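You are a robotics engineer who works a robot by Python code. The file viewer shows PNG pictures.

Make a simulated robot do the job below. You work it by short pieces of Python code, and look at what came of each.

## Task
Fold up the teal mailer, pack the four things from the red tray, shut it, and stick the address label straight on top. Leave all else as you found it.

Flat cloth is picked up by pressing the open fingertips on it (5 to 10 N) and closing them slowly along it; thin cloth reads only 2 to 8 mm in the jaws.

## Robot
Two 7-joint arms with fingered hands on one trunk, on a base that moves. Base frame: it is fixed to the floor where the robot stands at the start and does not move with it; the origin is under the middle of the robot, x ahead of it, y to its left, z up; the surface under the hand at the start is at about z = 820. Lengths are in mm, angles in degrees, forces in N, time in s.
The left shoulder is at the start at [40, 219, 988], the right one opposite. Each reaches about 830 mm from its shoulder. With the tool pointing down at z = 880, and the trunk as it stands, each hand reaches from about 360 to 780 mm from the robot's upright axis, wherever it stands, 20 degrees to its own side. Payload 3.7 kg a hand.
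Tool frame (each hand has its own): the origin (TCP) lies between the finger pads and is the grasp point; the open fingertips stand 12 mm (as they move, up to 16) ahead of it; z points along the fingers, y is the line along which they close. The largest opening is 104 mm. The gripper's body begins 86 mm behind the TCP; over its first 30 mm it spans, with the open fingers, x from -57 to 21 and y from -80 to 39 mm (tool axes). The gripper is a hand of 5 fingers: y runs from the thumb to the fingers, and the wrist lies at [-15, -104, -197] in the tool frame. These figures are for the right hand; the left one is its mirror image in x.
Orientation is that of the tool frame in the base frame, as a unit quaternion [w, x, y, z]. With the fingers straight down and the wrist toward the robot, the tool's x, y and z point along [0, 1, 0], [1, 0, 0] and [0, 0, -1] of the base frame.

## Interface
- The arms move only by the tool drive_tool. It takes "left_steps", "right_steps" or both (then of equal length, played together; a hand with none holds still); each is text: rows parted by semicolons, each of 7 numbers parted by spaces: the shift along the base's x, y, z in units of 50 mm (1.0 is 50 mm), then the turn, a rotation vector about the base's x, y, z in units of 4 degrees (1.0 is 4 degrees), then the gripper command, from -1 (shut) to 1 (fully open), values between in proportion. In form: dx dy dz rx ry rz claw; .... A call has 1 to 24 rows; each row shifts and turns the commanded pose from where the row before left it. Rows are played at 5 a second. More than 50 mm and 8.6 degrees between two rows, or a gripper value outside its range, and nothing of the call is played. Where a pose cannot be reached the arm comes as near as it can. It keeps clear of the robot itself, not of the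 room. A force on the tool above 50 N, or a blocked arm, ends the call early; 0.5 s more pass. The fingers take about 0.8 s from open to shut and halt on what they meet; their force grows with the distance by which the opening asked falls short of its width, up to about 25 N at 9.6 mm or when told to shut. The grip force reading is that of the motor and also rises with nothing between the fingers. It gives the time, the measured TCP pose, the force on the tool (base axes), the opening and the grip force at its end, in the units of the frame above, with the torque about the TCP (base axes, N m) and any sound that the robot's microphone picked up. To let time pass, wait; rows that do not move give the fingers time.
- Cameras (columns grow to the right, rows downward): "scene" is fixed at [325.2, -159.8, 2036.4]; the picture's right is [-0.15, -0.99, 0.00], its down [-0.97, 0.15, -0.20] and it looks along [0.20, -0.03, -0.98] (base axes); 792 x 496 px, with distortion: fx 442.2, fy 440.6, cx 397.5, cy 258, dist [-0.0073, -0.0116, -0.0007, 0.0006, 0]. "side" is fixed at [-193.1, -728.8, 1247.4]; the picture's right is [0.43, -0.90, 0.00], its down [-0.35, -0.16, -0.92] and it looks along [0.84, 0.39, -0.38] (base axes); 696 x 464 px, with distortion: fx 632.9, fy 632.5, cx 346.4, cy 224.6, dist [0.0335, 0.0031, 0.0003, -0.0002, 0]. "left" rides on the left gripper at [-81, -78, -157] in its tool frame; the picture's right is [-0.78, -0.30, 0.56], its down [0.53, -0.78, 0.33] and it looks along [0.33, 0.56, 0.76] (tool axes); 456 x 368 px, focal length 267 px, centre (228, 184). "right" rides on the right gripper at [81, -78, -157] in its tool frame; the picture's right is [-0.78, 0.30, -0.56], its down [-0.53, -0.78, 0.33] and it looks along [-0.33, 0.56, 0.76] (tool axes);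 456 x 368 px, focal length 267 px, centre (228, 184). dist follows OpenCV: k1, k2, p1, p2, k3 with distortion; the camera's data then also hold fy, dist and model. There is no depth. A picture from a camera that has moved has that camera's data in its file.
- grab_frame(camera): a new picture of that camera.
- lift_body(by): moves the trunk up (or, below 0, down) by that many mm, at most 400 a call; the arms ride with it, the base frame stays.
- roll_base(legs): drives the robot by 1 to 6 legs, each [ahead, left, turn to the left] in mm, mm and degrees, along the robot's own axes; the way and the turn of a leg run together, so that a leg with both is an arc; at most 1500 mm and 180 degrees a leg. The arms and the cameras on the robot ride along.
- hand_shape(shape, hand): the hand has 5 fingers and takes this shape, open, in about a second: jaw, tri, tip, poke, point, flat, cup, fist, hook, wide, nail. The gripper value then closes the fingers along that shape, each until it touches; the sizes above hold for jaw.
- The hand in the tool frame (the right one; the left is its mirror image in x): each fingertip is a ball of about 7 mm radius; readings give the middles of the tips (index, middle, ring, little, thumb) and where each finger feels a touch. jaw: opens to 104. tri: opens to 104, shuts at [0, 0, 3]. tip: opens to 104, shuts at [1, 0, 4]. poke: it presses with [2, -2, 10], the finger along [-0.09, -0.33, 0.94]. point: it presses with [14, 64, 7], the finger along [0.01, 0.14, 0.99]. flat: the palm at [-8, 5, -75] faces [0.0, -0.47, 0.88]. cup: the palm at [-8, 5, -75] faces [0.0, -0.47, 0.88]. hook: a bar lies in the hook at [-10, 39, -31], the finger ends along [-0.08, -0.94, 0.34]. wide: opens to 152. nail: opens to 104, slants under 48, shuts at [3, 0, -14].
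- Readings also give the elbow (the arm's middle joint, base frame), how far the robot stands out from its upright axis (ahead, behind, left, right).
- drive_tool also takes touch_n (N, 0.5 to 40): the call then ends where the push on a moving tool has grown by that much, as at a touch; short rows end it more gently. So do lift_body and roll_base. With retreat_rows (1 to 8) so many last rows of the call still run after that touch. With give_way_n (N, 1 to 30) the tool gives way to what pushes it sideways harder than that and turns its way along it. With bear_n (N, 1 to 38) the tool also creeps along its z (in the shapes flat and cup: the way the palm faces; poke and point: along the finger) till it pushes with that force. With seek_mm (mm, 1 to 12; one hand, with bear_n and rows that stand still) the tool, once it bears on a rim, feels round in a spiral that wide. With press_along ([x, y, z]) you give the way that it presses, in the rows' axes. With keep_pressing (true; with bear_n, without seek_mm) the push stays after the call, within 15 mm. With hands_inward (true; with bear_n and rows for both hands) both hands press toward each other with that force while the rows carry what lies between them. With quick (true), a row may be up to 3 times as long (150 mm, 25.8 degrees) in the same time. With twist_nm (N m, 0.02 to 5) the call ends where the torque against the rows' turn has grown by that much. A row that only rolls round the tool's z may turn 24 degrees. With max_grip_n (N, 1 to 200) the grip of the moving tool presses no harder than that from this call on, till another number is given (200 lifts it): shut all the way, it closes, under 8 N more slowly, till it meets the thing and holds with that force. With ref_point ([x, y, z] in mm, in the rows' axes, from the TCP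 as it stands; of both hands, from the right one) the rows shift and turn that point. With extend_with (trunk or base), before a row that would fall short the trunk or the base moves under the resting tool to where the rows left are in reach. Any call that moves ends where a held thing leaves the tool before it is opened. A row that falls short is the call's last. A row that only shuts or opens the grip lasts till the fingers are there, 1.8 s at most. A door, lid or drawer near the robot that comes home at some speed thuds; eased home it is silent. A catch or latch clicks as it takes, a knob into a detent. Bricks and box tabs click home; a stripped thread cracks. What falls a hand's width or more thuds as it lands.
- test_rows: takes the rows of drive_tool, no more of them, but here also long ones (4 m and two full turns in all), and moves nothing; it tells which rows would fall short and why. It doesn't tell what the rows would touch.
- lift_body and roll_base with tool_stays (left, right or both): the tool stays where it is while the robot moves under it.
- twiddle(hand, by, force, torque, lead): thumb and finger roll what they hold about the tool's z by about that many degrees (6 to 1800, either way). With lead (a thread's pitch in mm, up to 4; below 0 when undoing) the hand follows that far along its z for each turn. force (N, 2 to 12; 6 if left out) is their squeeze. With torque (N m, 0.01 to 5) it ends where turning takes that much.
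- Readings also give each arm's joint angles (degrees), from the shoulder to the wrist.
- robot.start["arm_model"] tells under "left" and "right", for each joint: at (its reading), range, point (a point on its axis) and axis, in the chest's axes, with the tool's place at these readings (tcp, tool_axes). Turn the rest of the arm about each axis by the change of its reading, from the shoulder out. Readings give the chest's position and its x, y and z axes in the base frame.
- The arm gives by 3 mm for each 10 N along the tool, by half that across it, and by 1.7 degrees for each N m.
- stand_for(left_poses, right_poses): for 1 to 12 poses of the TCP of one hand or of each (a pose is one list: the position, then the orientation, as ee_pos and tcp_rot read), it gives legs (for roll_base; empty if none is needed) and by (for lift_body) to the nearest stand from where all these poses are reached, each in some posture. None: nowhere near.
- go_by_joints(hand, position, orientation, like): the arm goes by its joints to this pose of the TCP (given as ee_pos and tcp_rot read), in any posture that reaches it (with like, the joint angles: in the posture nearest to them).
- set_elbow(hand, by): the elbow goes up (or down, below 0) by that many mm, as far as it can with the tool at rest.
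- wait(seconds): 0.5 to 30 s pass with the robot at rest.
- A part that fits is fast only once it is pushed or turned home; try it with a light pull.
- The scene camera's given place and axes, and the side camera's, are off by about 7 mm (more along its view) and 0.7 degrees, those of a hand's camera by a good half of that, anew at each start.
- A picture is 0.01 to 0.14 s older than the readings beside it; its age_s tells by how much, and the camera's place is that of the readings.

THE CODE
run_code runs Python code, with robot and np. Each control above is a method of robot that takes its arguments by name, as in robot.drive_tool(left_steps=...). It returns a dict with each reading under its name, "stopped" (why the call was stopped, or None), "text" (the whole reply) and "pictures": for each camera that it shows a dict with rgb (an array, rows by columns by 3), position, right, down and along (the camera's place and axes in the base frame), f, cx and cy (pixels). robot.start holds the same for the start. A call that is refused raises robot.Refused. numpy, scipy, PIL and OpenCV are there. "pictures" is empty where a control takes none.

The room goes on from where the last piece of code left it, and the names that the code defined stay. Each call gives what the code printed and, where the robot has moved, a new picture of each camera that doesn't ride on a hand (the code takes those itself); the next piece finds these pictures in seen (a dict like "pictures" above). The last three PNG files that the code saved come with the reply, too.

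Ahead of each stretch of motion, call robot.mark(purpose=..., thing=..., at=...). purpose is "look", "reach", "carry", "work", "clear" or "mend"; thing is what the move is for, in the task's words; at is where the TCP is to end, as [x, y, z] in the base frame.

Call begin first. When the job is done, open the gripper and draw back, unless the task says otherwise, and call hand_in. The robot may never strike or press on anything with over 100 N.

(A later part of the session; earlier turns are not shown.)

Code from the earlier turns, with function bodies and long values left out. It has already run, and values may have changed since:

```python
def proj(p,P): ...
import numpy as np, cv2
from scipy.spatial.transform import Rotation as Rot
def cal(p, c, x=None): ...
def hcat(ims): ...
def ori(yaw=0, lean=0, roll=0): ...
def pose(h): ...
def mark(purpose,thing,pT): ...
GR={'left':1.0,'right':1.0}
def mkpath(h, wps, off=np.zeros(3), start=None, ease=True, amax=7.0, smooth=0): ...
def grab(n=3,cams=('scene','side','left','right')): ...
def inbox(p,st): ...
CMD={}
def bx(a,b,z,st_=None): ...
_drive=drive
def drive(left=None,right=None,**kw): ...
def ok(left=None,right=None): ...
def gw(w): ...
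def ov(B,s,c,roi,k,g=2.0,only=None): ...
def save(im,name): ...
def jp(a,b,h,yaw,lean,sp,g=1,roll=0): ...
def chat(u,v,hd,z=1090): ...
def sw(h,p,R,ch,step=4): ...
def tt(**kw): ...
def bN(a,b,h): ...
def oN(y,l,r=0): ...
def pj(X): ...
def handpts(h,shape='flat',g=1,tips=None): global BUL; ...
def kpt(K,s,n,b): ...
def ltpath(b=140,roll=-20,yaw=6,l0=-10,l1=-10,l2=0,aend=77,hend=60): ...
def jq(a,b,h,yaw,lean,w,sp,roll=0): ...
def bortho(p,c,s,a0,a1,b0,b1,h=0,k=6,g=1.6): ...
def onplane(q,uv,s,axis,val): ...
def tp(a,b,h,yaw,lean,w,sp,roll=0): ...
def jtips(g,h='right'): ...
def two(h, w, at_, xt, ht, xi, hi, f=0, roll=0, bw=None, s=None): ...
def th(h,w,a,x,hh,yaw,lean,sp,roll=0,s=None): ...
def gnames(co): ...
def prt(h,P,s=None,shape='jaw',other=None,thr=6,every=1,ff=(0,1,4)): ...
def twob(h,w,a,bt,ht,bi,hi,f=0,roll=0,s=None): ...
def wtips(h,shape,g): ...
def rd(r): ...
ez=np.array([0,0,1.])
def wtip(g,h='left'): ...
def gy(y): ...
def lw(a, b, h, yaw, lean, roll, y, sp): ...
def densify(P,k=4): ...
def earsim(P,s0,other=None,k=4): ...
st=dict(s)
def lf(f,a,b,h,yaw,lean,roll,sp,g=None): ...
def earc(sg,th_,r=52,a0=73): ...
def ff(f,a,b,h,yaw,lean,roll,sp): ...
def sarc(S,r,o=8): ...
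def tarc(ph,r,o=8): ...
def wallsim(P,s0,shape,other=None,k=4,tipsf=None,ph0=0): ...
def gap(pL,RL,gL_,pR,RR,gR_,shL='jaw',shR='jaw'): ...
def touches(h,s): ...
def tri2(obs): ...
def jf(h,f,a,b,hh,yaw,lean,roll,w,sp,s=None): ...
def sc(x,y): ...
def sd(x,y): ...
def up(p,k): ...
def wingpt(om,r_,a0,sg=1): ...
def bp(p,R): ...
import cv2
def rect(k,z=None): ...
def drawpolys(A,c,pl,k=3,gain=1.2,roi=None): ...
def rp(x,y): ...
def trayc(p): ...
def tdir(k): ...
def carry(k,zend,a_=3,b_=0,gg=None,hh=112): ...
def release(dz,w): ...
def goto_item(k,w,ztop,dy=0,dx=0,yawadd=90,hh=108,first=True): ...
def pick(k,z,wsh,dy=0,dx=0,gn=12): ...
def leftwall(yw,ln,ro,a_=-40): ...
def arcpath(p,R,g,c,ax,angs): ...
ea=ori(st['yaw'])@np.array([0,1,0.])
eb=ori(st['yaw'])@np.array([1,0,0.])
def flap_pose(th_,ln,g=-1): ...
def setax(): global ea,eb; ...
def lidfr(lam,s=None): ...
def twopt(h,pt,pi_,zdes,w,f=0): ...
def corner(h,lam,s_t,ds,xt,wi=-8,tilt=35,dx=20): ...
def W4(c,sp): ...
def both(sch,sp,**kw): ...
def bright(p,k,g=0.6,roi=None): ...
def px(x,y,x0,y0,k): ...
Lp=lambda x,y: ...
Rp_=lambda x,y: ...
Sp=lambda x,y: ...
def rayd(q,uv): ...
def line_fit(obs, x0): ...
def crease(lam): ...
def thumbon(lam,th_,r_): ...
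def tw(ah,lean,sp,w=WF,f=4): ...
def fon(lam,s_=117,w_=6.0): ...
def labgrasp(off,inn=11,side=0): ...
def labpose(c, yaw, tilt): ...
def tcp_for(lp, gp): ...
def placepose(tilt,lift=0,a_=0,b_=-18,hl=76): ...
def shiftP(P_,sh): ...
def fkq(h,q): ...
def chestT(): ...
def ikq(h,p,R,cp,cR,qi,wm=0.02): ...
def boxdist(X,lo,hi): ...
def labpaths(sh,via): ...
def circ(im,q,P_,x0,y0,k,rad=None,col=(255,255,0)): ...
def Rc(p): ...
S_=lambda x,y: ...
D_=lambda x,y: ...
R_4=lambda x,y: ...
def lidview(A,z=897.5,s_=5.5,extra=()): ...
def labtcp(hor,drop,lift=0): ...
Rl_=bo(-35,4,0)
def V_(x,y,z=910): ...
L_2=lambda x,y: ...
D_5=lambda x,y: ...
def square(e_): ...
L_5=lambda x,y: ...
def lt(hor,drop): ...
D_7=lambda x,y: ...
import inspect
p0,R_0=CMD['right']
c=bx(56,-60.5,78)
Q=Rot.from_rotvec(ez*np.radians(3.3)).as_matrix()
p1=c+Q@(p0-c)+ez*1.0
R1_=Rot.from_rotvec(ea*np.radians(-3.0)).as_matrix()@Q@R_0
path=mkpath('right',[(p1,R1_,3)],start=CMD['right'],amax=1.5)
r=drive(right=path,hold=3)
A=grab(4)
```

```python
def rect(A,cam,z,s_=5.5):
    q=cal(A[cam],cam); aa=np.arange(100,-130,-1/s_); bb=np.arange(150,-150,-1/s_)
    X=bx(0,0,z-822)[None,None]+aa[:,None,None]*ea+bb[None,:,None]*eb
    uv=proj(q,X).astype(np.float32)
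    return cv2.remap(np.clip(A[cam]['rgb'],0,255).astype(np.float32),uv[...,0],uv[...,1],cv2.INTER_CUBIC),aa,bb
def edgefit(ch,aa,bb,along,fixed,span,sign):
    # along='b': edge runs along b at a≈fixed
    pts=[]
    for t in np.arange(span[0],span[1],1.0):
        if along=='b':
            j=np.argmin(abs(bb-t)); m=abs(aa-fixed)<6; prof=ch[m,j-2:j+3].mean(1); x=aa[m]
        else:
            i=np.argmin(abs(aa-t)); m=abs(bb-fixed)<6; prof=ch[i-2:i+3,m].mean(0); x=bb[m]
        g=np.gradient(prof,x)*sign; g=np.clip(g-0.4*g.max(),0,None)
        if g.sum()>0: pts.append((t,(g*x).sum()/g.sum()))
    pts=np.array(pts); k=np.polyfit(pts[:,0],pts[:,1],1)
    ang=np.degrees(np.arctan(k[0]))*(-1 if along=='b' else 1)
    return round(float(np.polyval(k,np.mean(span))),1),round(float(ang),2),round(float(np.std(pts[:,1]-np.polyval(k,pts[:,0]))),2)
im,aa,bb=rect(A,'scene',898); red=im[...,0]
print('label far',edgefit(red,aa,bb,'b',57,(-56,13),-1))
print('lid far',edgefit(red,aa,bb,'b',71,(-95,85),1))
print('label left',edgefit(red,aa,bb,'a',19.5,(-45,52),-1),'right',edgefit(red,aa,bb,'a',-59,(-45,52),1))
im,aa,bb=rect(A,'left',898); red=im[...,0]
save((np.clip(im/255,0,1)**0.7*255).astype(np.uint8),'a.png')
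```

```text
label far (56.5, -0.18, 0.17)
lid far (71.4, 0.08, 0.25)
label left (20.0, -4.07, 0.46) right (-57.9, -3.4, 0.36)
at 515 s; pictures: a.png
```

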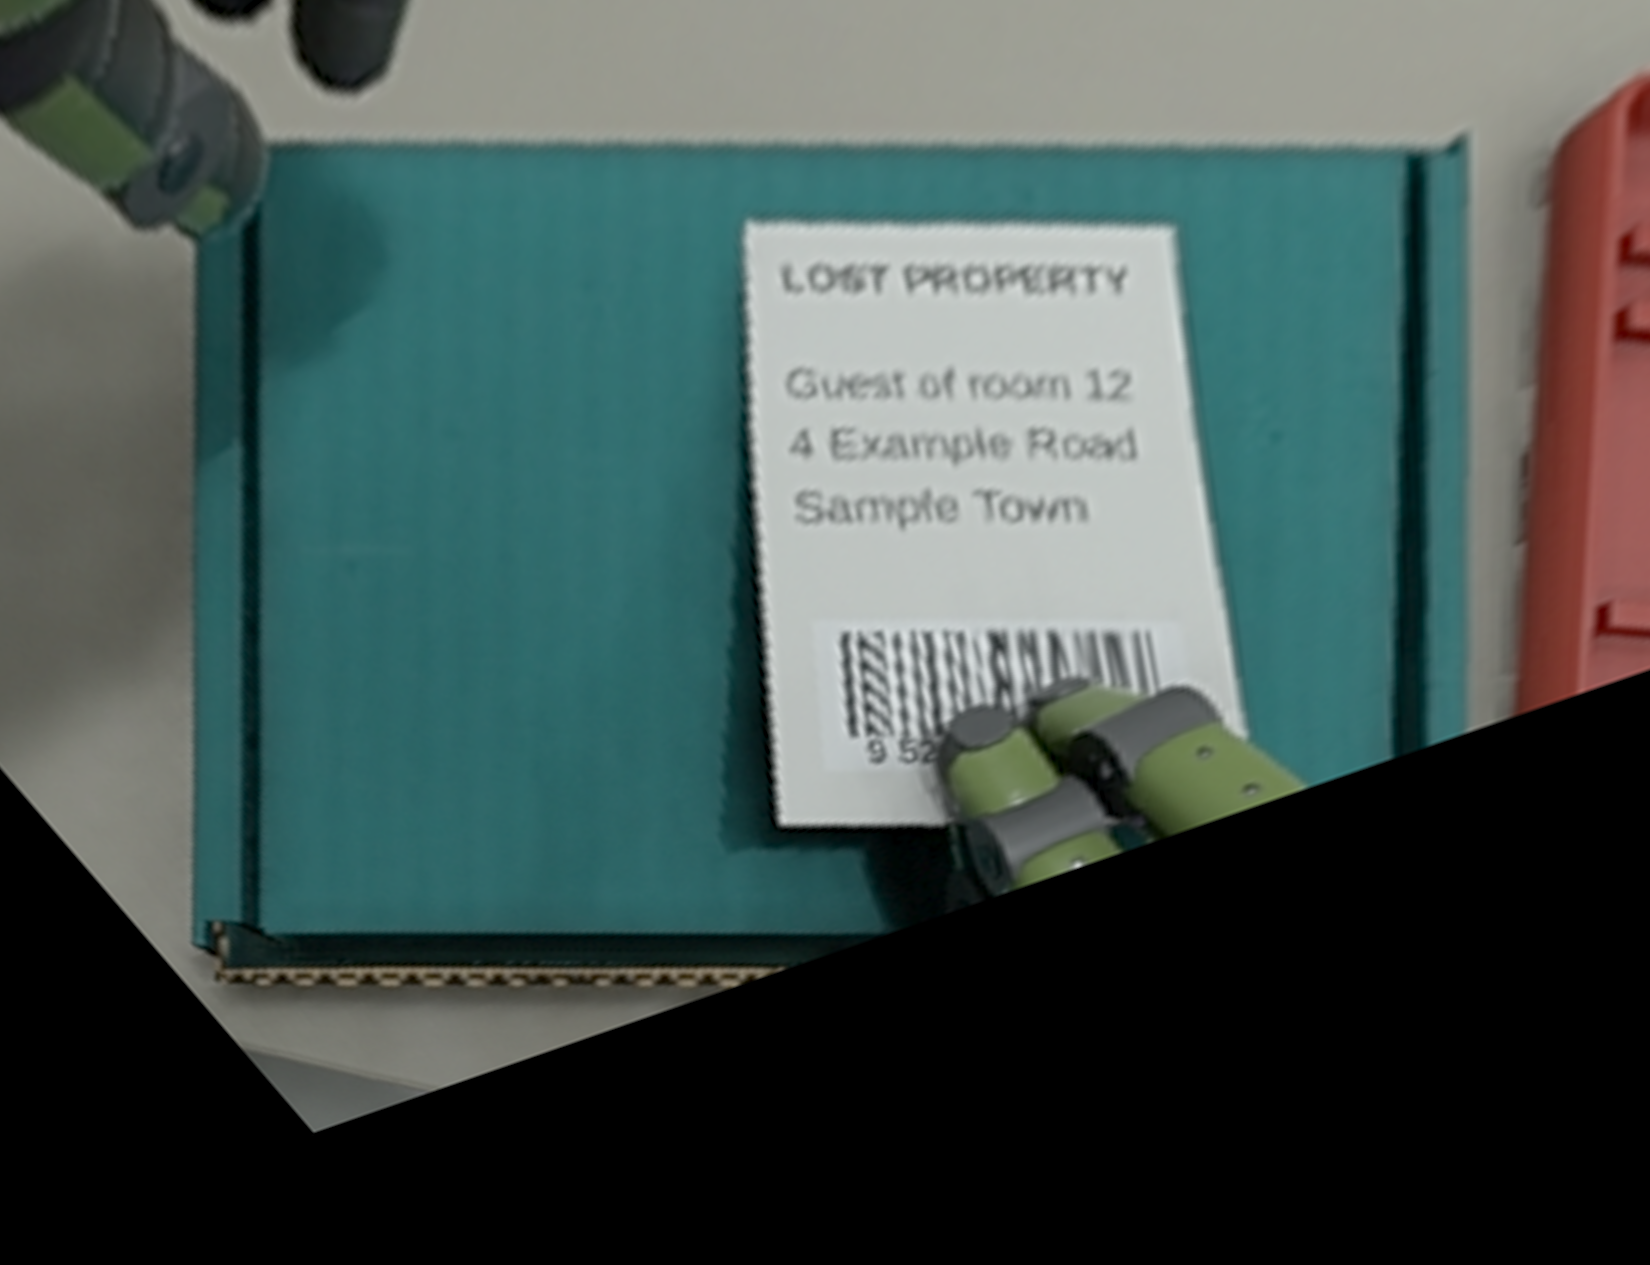

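```python
pin=bx(36,-20,86.5)
path=mkpath('left',[(bx(35,0,118),Rl_,30),(bx(36,-20,104),Rl_,18),(bx(36,-20,93),Rl_,8)],start=CMD['left'],smooth=0.8)
print(len(path),ok(left=path),gap(path[-1][0],Rl_,GR['left'],*pose('right'),GR['right']))
mark('reach','address label',pin)
r=drive(left=path); rd(r)
mark('work','address label',pin)
pl=CMD['left']
r=drive(left=[(pl[0],pl[1],GR['left'])]*2,hold=5,bear_n=6,press_along=[0,0,-1],keep_pressing=True); rd(r)
print(r['text'][:1500])
print(inbox(pose('left')[0],st)[0])
A=grab(4)
save(lidview(A,z=898),'a.png')
save(hcat([bright(A['left'],2),bright(A['side'],5,roi=(60,120,240,267))]),'b.png')
```

```text
9 True thumb2-mid0:48
t=517.6  {'right_touch': [[9.9, -2.6, 4.1], [-7.6, -0.9, 2.3], None, None, [2.0, -2.0, 3.9]], "left joints allow a turn about the tool's z of": [40.0, -90.0]}
  l p [568.  299.4 913.5] ypr [-22.1   4.   -0.1] F [ 0.1  0.2 -0.2] w 7.5 g 0.0 elb [ 199.  491. 1118.] q [98, 17, -101, 59, 93, -46, 12]
left F(T) [ 0.1  0.2 -0.2] tq [0.01, -0.04, -0.05] tips [[-6.1, 10.5, 3.5], [11.1, 10.1, 3.0], [28.4, 10.8, 0.5], [43.3, 13.0, -12.2], [-0.2, -11.1, 2.7]] touch None
right F(T) [-0.3  0.4 -0.5] tq [0.0, 0.0, 0.01] tips [[9.6, 3.8, 4.0], [-8.0, 2.8, 3.7], [-24.7, -4.8, -64.4], [-36.6, -6.4, -70.1], [0.6, -6.7, 3.0]] touch [[9.9, -2.6, 4.1], [-7.6, -0.9, 2.3], None, None, [2.0, -2.0, 3.9]]
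[] None
t=519.1  {'left_mean force': [-0.64, 0.88, 4.06], 'left_still pressing with': 6, 'left_touch': [None, None, None, None, [-2.6, -13.4, 11.3]], 'right_mean force': [0.25, -0.18, -0.33], 'right_touch': [[9.2, -1.1, 4.2], [-8.4, -2.0, 3.2], None, None, [1.0, -2.0, 4.1]], "left joints allow a turn about the tool's z of": [40.0, -90.0]}
  l p [568.1 300.6 909.7] ypr [-22.1   4.   -0.1] F [-0.7  0.6  7.3] w 8.0 g 0.0 elb [ 202.  490. 1118.] q [97, 17, -101, 59, 93, -45, 12]
left F(T) [-0.7  0.6  7.3] tq [0.03, 0.12, 0.0] tips [[-6.1, 10.5, 3.5], [11.1, 10.1, 3.0], [28.4, 10.8, 0.5], [43.3, 13.0, -12.2], [-0.2, -11.1, 2.7]] touch [None, None, None, None, [-2.6, -13.4, 11.3]]
right F(T) [-0.1  0.  -0.4] tq [0.01, 0.03, -0.03] tips [[9.6, 3.8, 4.0], [-8.0, 2.8, 3.7], [-24.7, -4.8, -64.4], [-36.6, -6.4, -70.1], [0.6, -6.7, 3.0]] touch [[9.2, -1.1, 4.2], [-8.4, -2.0, 3.2], None, None, [1.0, -2.0, 4.1]]
[] None
time: 519.1
left_ee_pos: [641.7, 36.8, 909.7]
left_tcp_rot: [0.033, 0.929, 0.369, 0.012]
left_contact_force: [-0.4, 0.8, 7.3]
left_mean force: [-0.64, 0.88, 4.06]
left_still pressing with: 6
left_torque: [0.03, 0.12, 0.0]
left_gripper_width: 8.0
left_grasp_force: 0.0
left_shape: jaw
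left_fingertips: [[-6.1, 10.5, 3.5], [11.1, 10.1, 3.0], [28.4, 10.8, 0.5], [43.3, 13.0, -12.2], [-0.2, -11.1, 2.7]]
left_touch: [-, -, -, -, [-2.6, -13.4, 11.3]]
left_joint angles: [97.2, 17.1, -101.3, 58.8, 92.8, -45.3, 12.1]
left_elbow: [387.4, 361.9, 1118.3]
right_ee_pos: [558.9, 49.5, 923.4]
right_tcp_rot: [0.409, 0.517, 0.547, 0.515]
right_contact_force: [-0.1, 0.1, -0.4]
right_mean force: [0.25, -0.18, -0.33]
right_torque: [0.01, 0.03, -0.03]
right_gripper_width: 0.0
right_grasp_force: 9.8
right_shape: tri
right_fingertips: [[9.6, 3.8, 4.0], [-8.0, 2.8, 3.7], [-24.7, -4.8, -64.4], [-36.6, -6.4, -70.1], [0.6, -6.7, 3.0]]
right_touch: [[9.2, -1.1, 4.2], [-8.4, -2.0, 3.2], -, -, [1.0, -2.0, 4.1]]
right_joint angles: [23.0, 5.5, -39.8, 89.1, 66.9, 25.4, -50.1]
right_elbow: [91.6, -107.8, 796.6]
left joints allow a turn about the tool's z of: [40.0, -90.0]
trunk travel left (down, up): [-320.0, 151.0]
robot x, y, heading: [-23.6, 168.0, -14.9]
stands out: [733.0, 389.0, 368.0, 305.0]
chest position: [-21.0, 165.3, 1082.6]
chest axes: [[0.9675, -0.2527, -0.0016], [0.2527, 0.9675, -0.0004], [0.0016, -0.0001, 1.0]]
[ 35.1 -19.8  87.7]
at 519 s; pictures: scene, side, a.png, b.png
```

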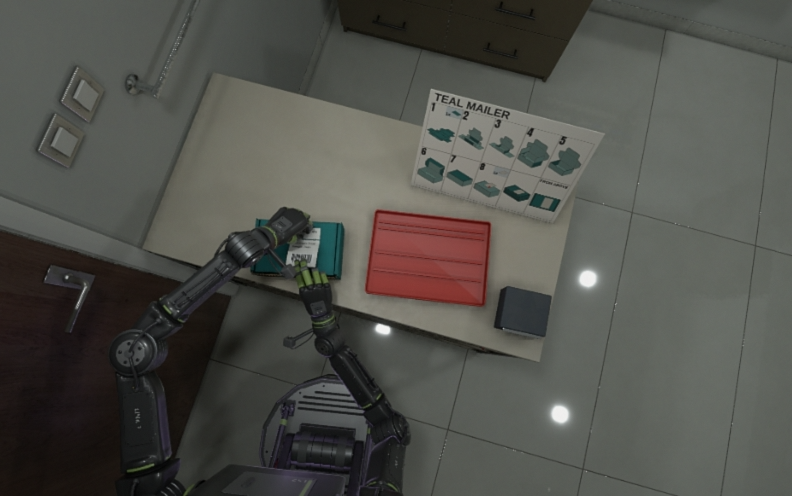

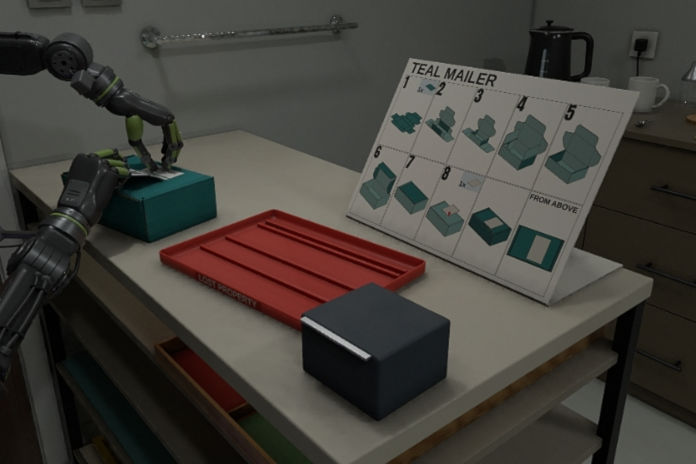

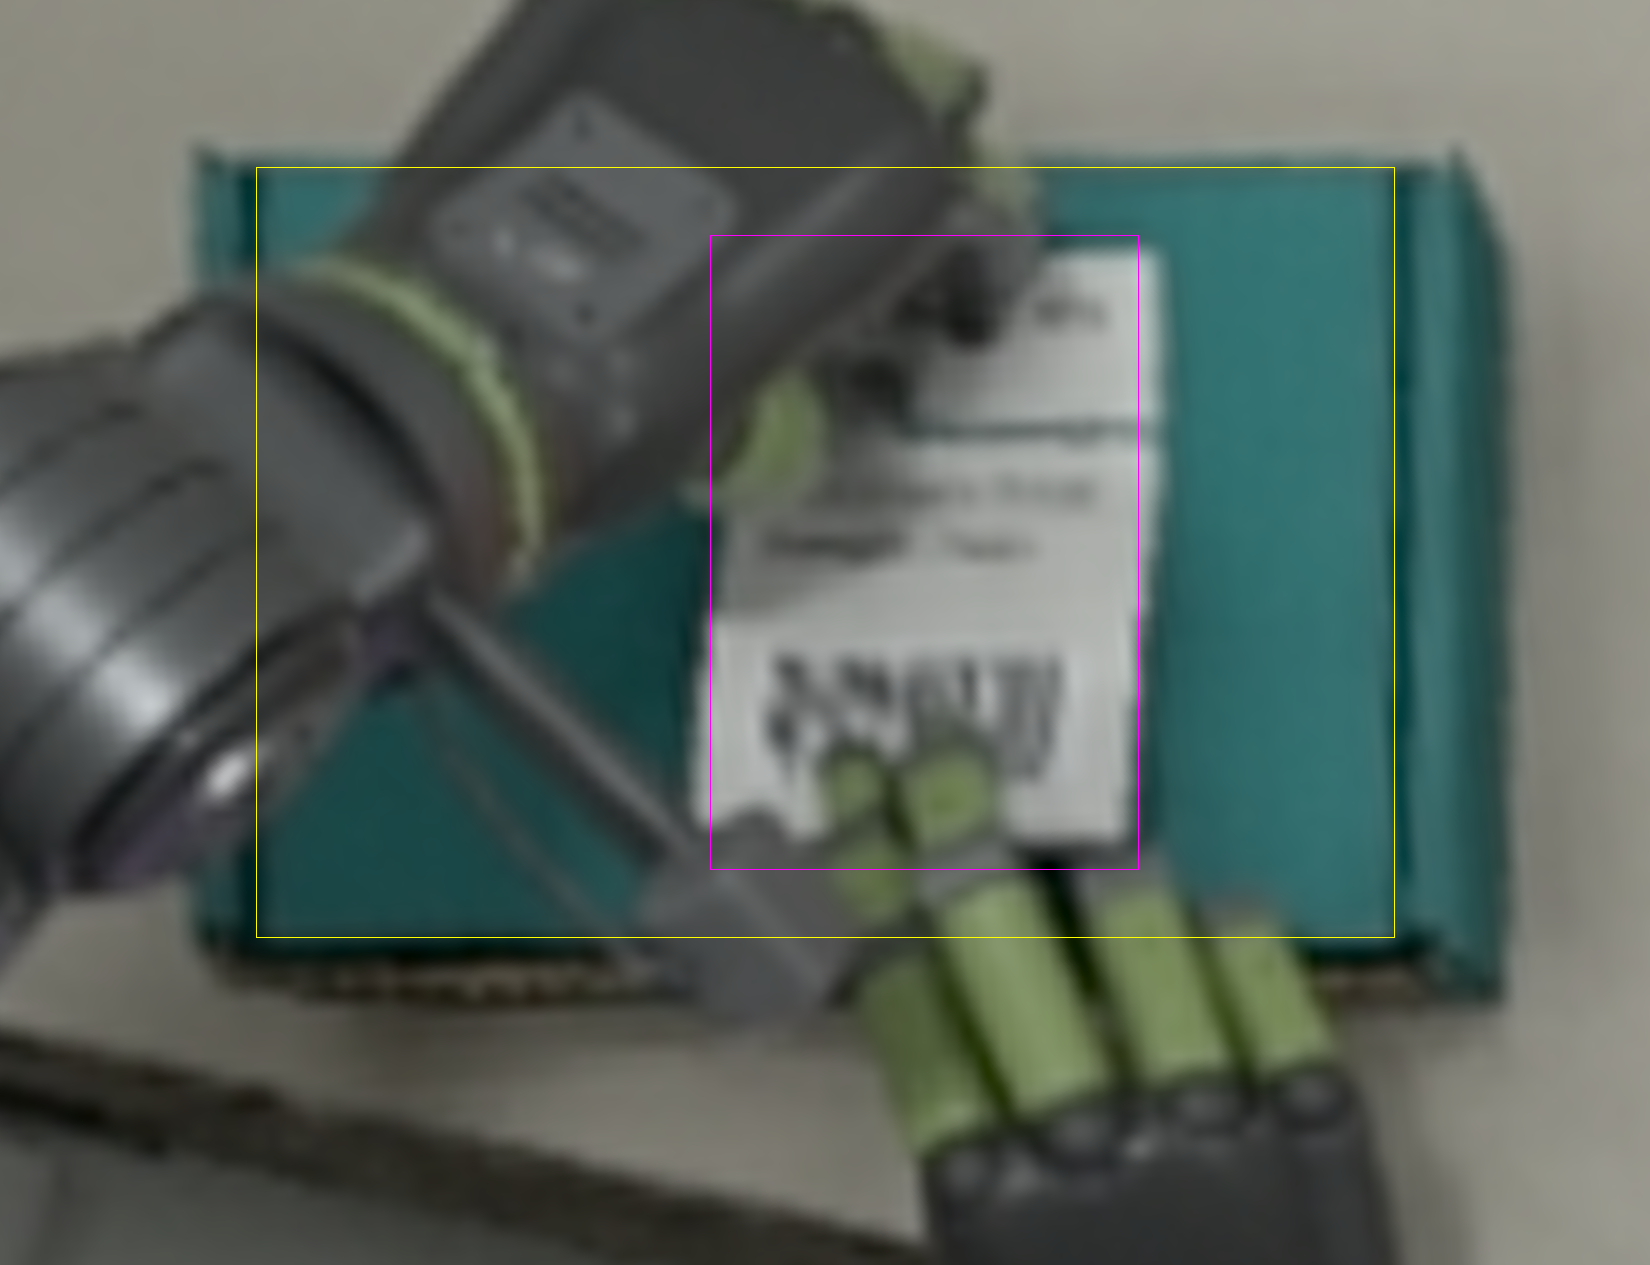

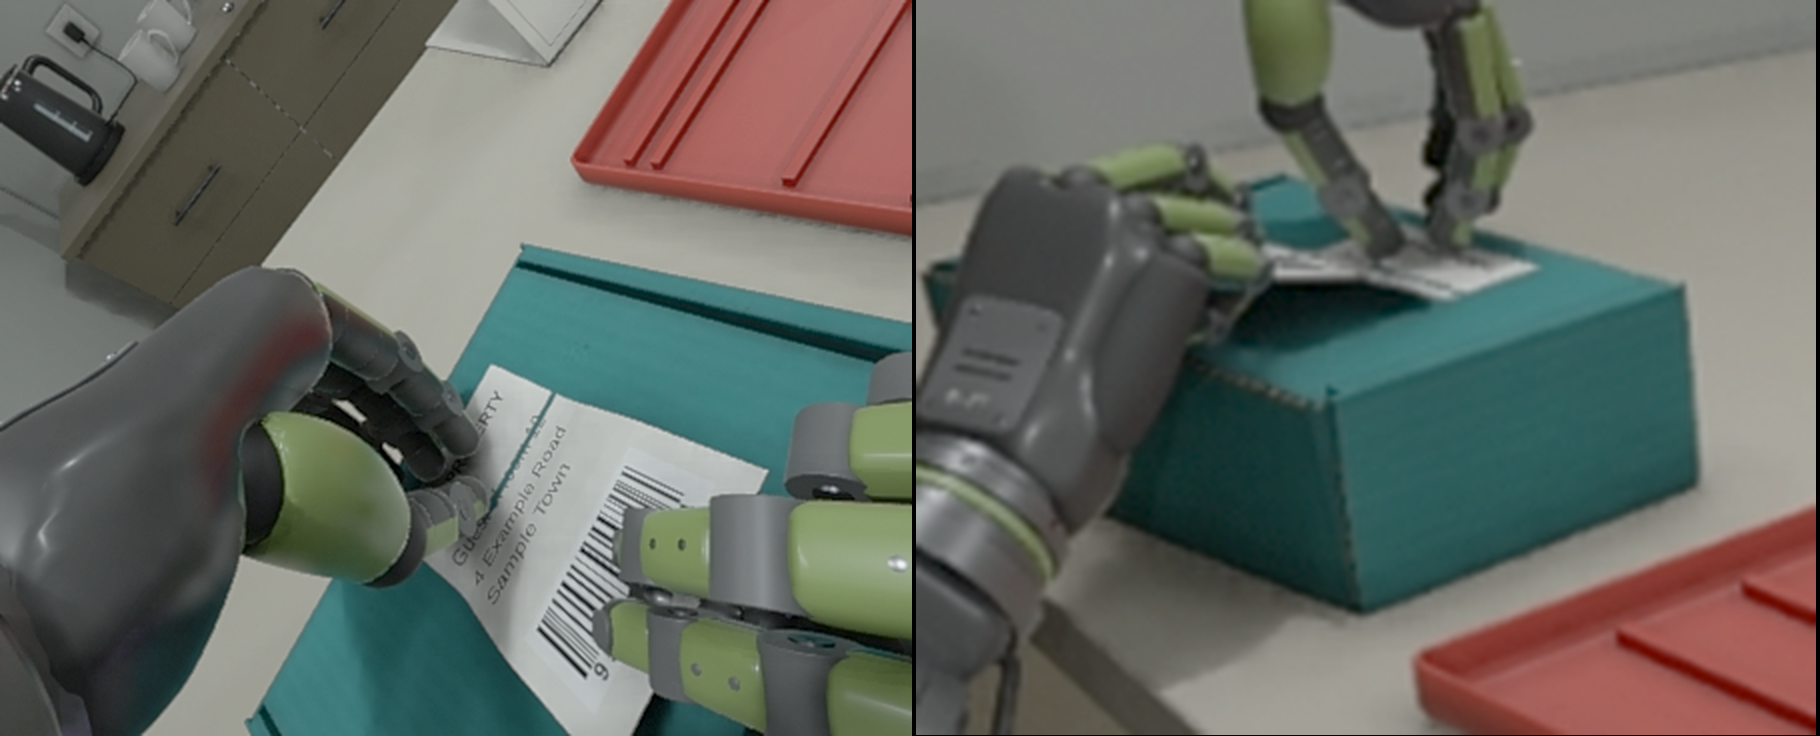

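```python
p0,R_0=CMD['right']
zt=R_0[:,2]; back=-np.array([zt[0],zt[1],0]); back/=np.linalg.norm(back)
w1=p0+ez*4+back*2
w2=p0+ez*7+back*16
w3=p0+ez*12+back*45
w4=p0+ez*22+back*75
path=mkpath('right',[(w1,R_0,3,gw(24)),(w2,R_0,8,gw(30)),(w3,R_0,15,gw(34)),(w4,R_0,20,gw(40))],start=CMD['right'],ease=False)
print(len(path),ok(right=path),[inbox(p[0],st)[0].round(0).tolist()+[round(p[2],2)] for p in path])
```

```text
8 True [[-49.0, -25.0, 100.0, -1.0], [-50.0, -25.0, 102.0, np.float64(-0.89)], [-54.0, -27.0, 104.0, np.float64(-0.8)], [-61.0, -29.0, 106.0, np.float64(-0.73)], [-72.0, -33.0, 108.0, np.float64(-0.69)], [-86.0, -38.0, 111.0, np.float64(-0.65)], [-102.0, -44.0, 115.0, np.float64(-0.59)], [-119.0, -50.0, 122.0, np.float64(-0.52)]]
at 519 s; pictures: scene, side
```

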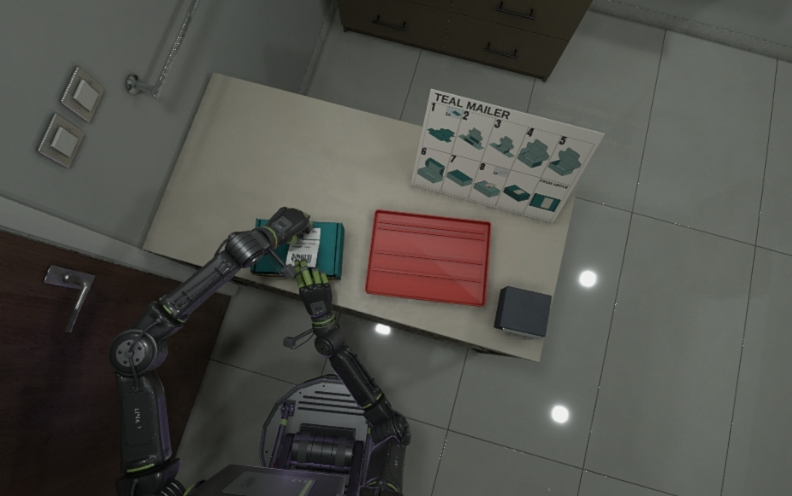

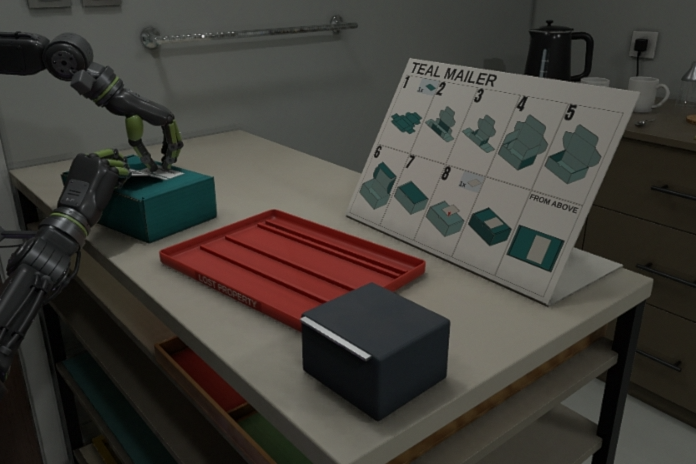

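```python
w1=p0+ez*4.5
path=mkpath('right',[(w1,R_0,2.2,gw(26)),(w1+ez*1.0+back*1,R_0,1.4,gw(28)),(w2,R_0,7,gw(30)),(w3,R_0,15,gw(34)),(w4,R_0,20,gw(40))],start=CMD['right'],ease=False)
print(len(path),ok(right=path))
mark('clear','address label',w4)
r=drive(right=path,hold=1); rd(r); print(r.get('left_still pressing with'),r.get('left_mean force'))
A=grab(4)
save(lidview(A,z=898),'a.png')
save(hcat([bright(A['left'],2),bright(A['side'],5,roi=(60,120,240,267))]),'b.png')
```

```text
10 True
t=522.2  {'left_still pressing with': 6, 'left_touch': [None, None, None, None, [-3.4, -15.3, 12.3]], "right joints allow a turn about the tool's z of": [20.0, -310.0]}
  r p [424.7 236.1 943.3] ypr [ 0.  80.9 32.4] F [-0.2 -0.8 -0.6] w 24.9 g 0.0 elb [ 56. -83. 775.] q [9, 6, -33, 108, 73, 16, -64]
left F(T) [-0.7  0.7  6.5] tq [0.03, 0.05, -0.02] tips [[-6.1, 10.5, 3.5], [11.1, 10.1, 3.0], [28.4, 10.8, 0.5], [43.3, 13.0, -12.2], [-0.2, -11.1, 2.7]] touch [None, None, None, None, [-3.4, -15.3, 12.3]]
right F(T) [-0.2 -0.8 -0.6] tq [0.04, -0.01, 0.02] tips [[9.4, 18.4, 4.7], [-7.8, 18.3, 3.8], [-25.1, -6.4, -55.1], [-35.5, -8.5, -61.4], [0.0, -20.5, 3.0]] touch None
[] None
6 None
at 522 s; pictures: scene, side, a.png, b.png
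```

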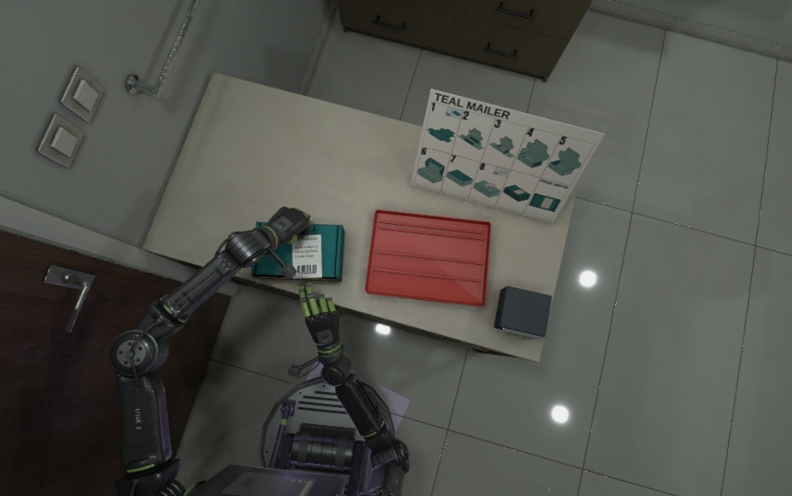

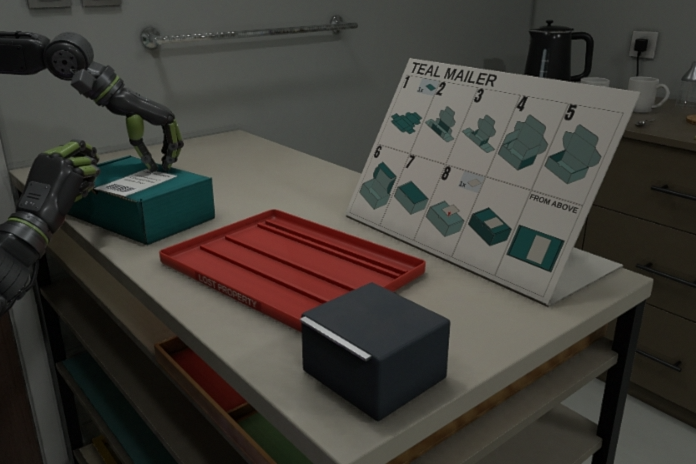

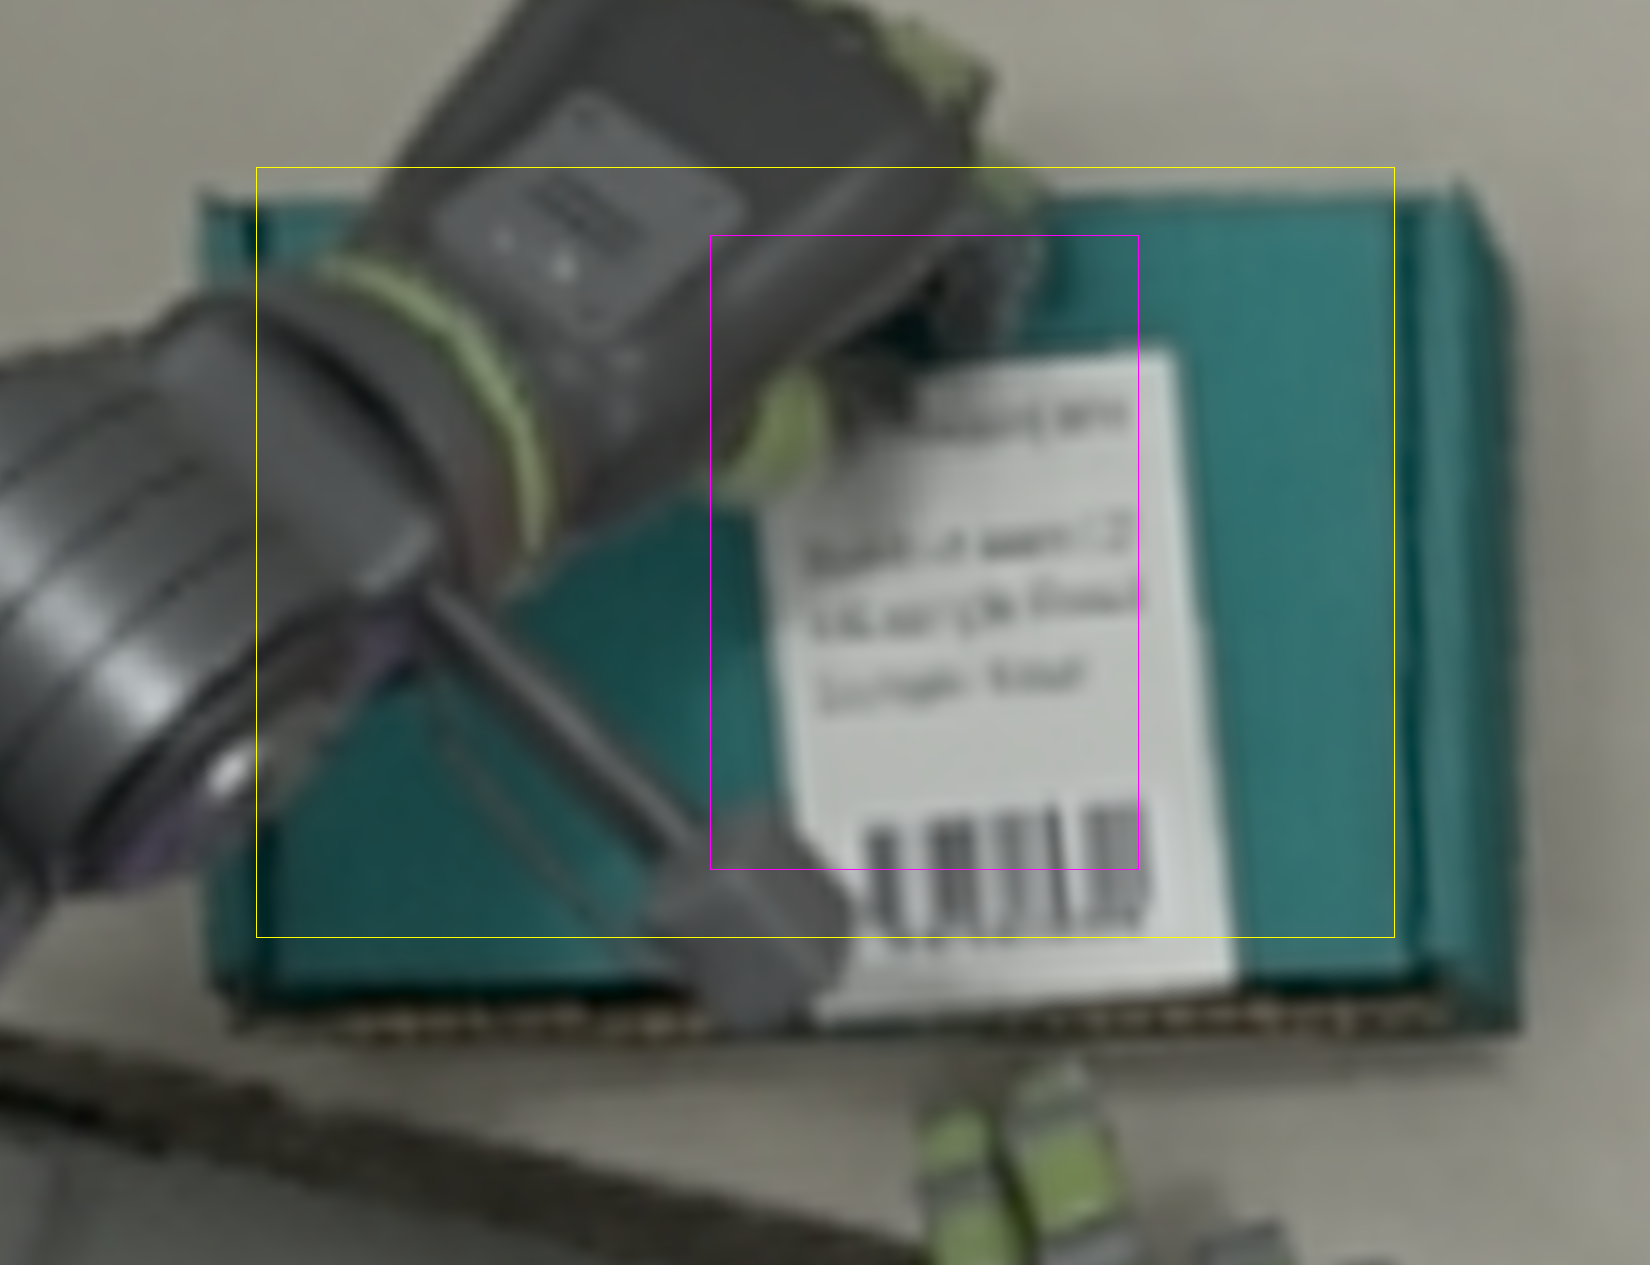

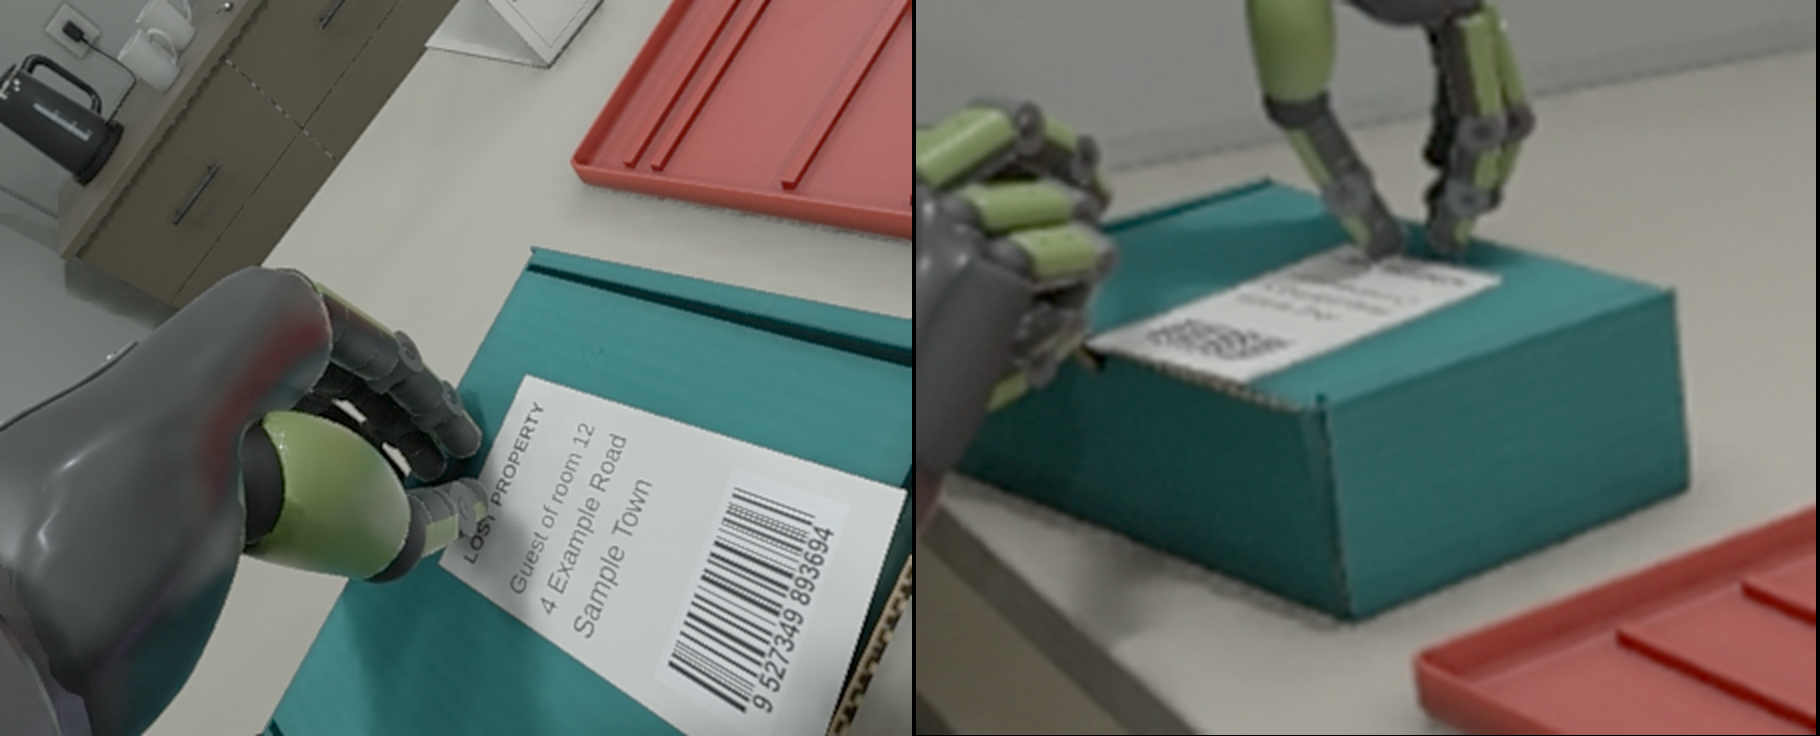

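```python
im,aa,bb=rect(A,'scene',898); red=im[...,0]
print('label far',edgefit(red,aa,bb,'b',35,(-60,-22),-1))
print('lid far',edgefit(red,aa,bb,'b',64,(-100,-45),1), edgefit(red,aa,bb,'b',64,(85,100),1))
print('label left',edgefit(red,aa,bb,'a',9,(-42,5),-1),'right',edgefit(red,aa,bb,'a',-68,(-70,30),1))
im,aa,bb=rect(A,'left',898)
save((np.clip(im/255,0,1)**0.7*255).astype(np.uint8),'a.png')
save(bright(A['left'],4,0.7),'b.png')
save(bright(A['right'],3.5,0.55),'c.png')
```

```text
label far (34.5, 4.15, 0.1)
lid far (65.0, -0.42, 0.25) (64.0, 1.95, 0.03)
label left (9.3, 6.86, 0.15) right (-68.4, 6.05, 0.31)
at 522 s; pictures: a.png, b.png, c.png
```

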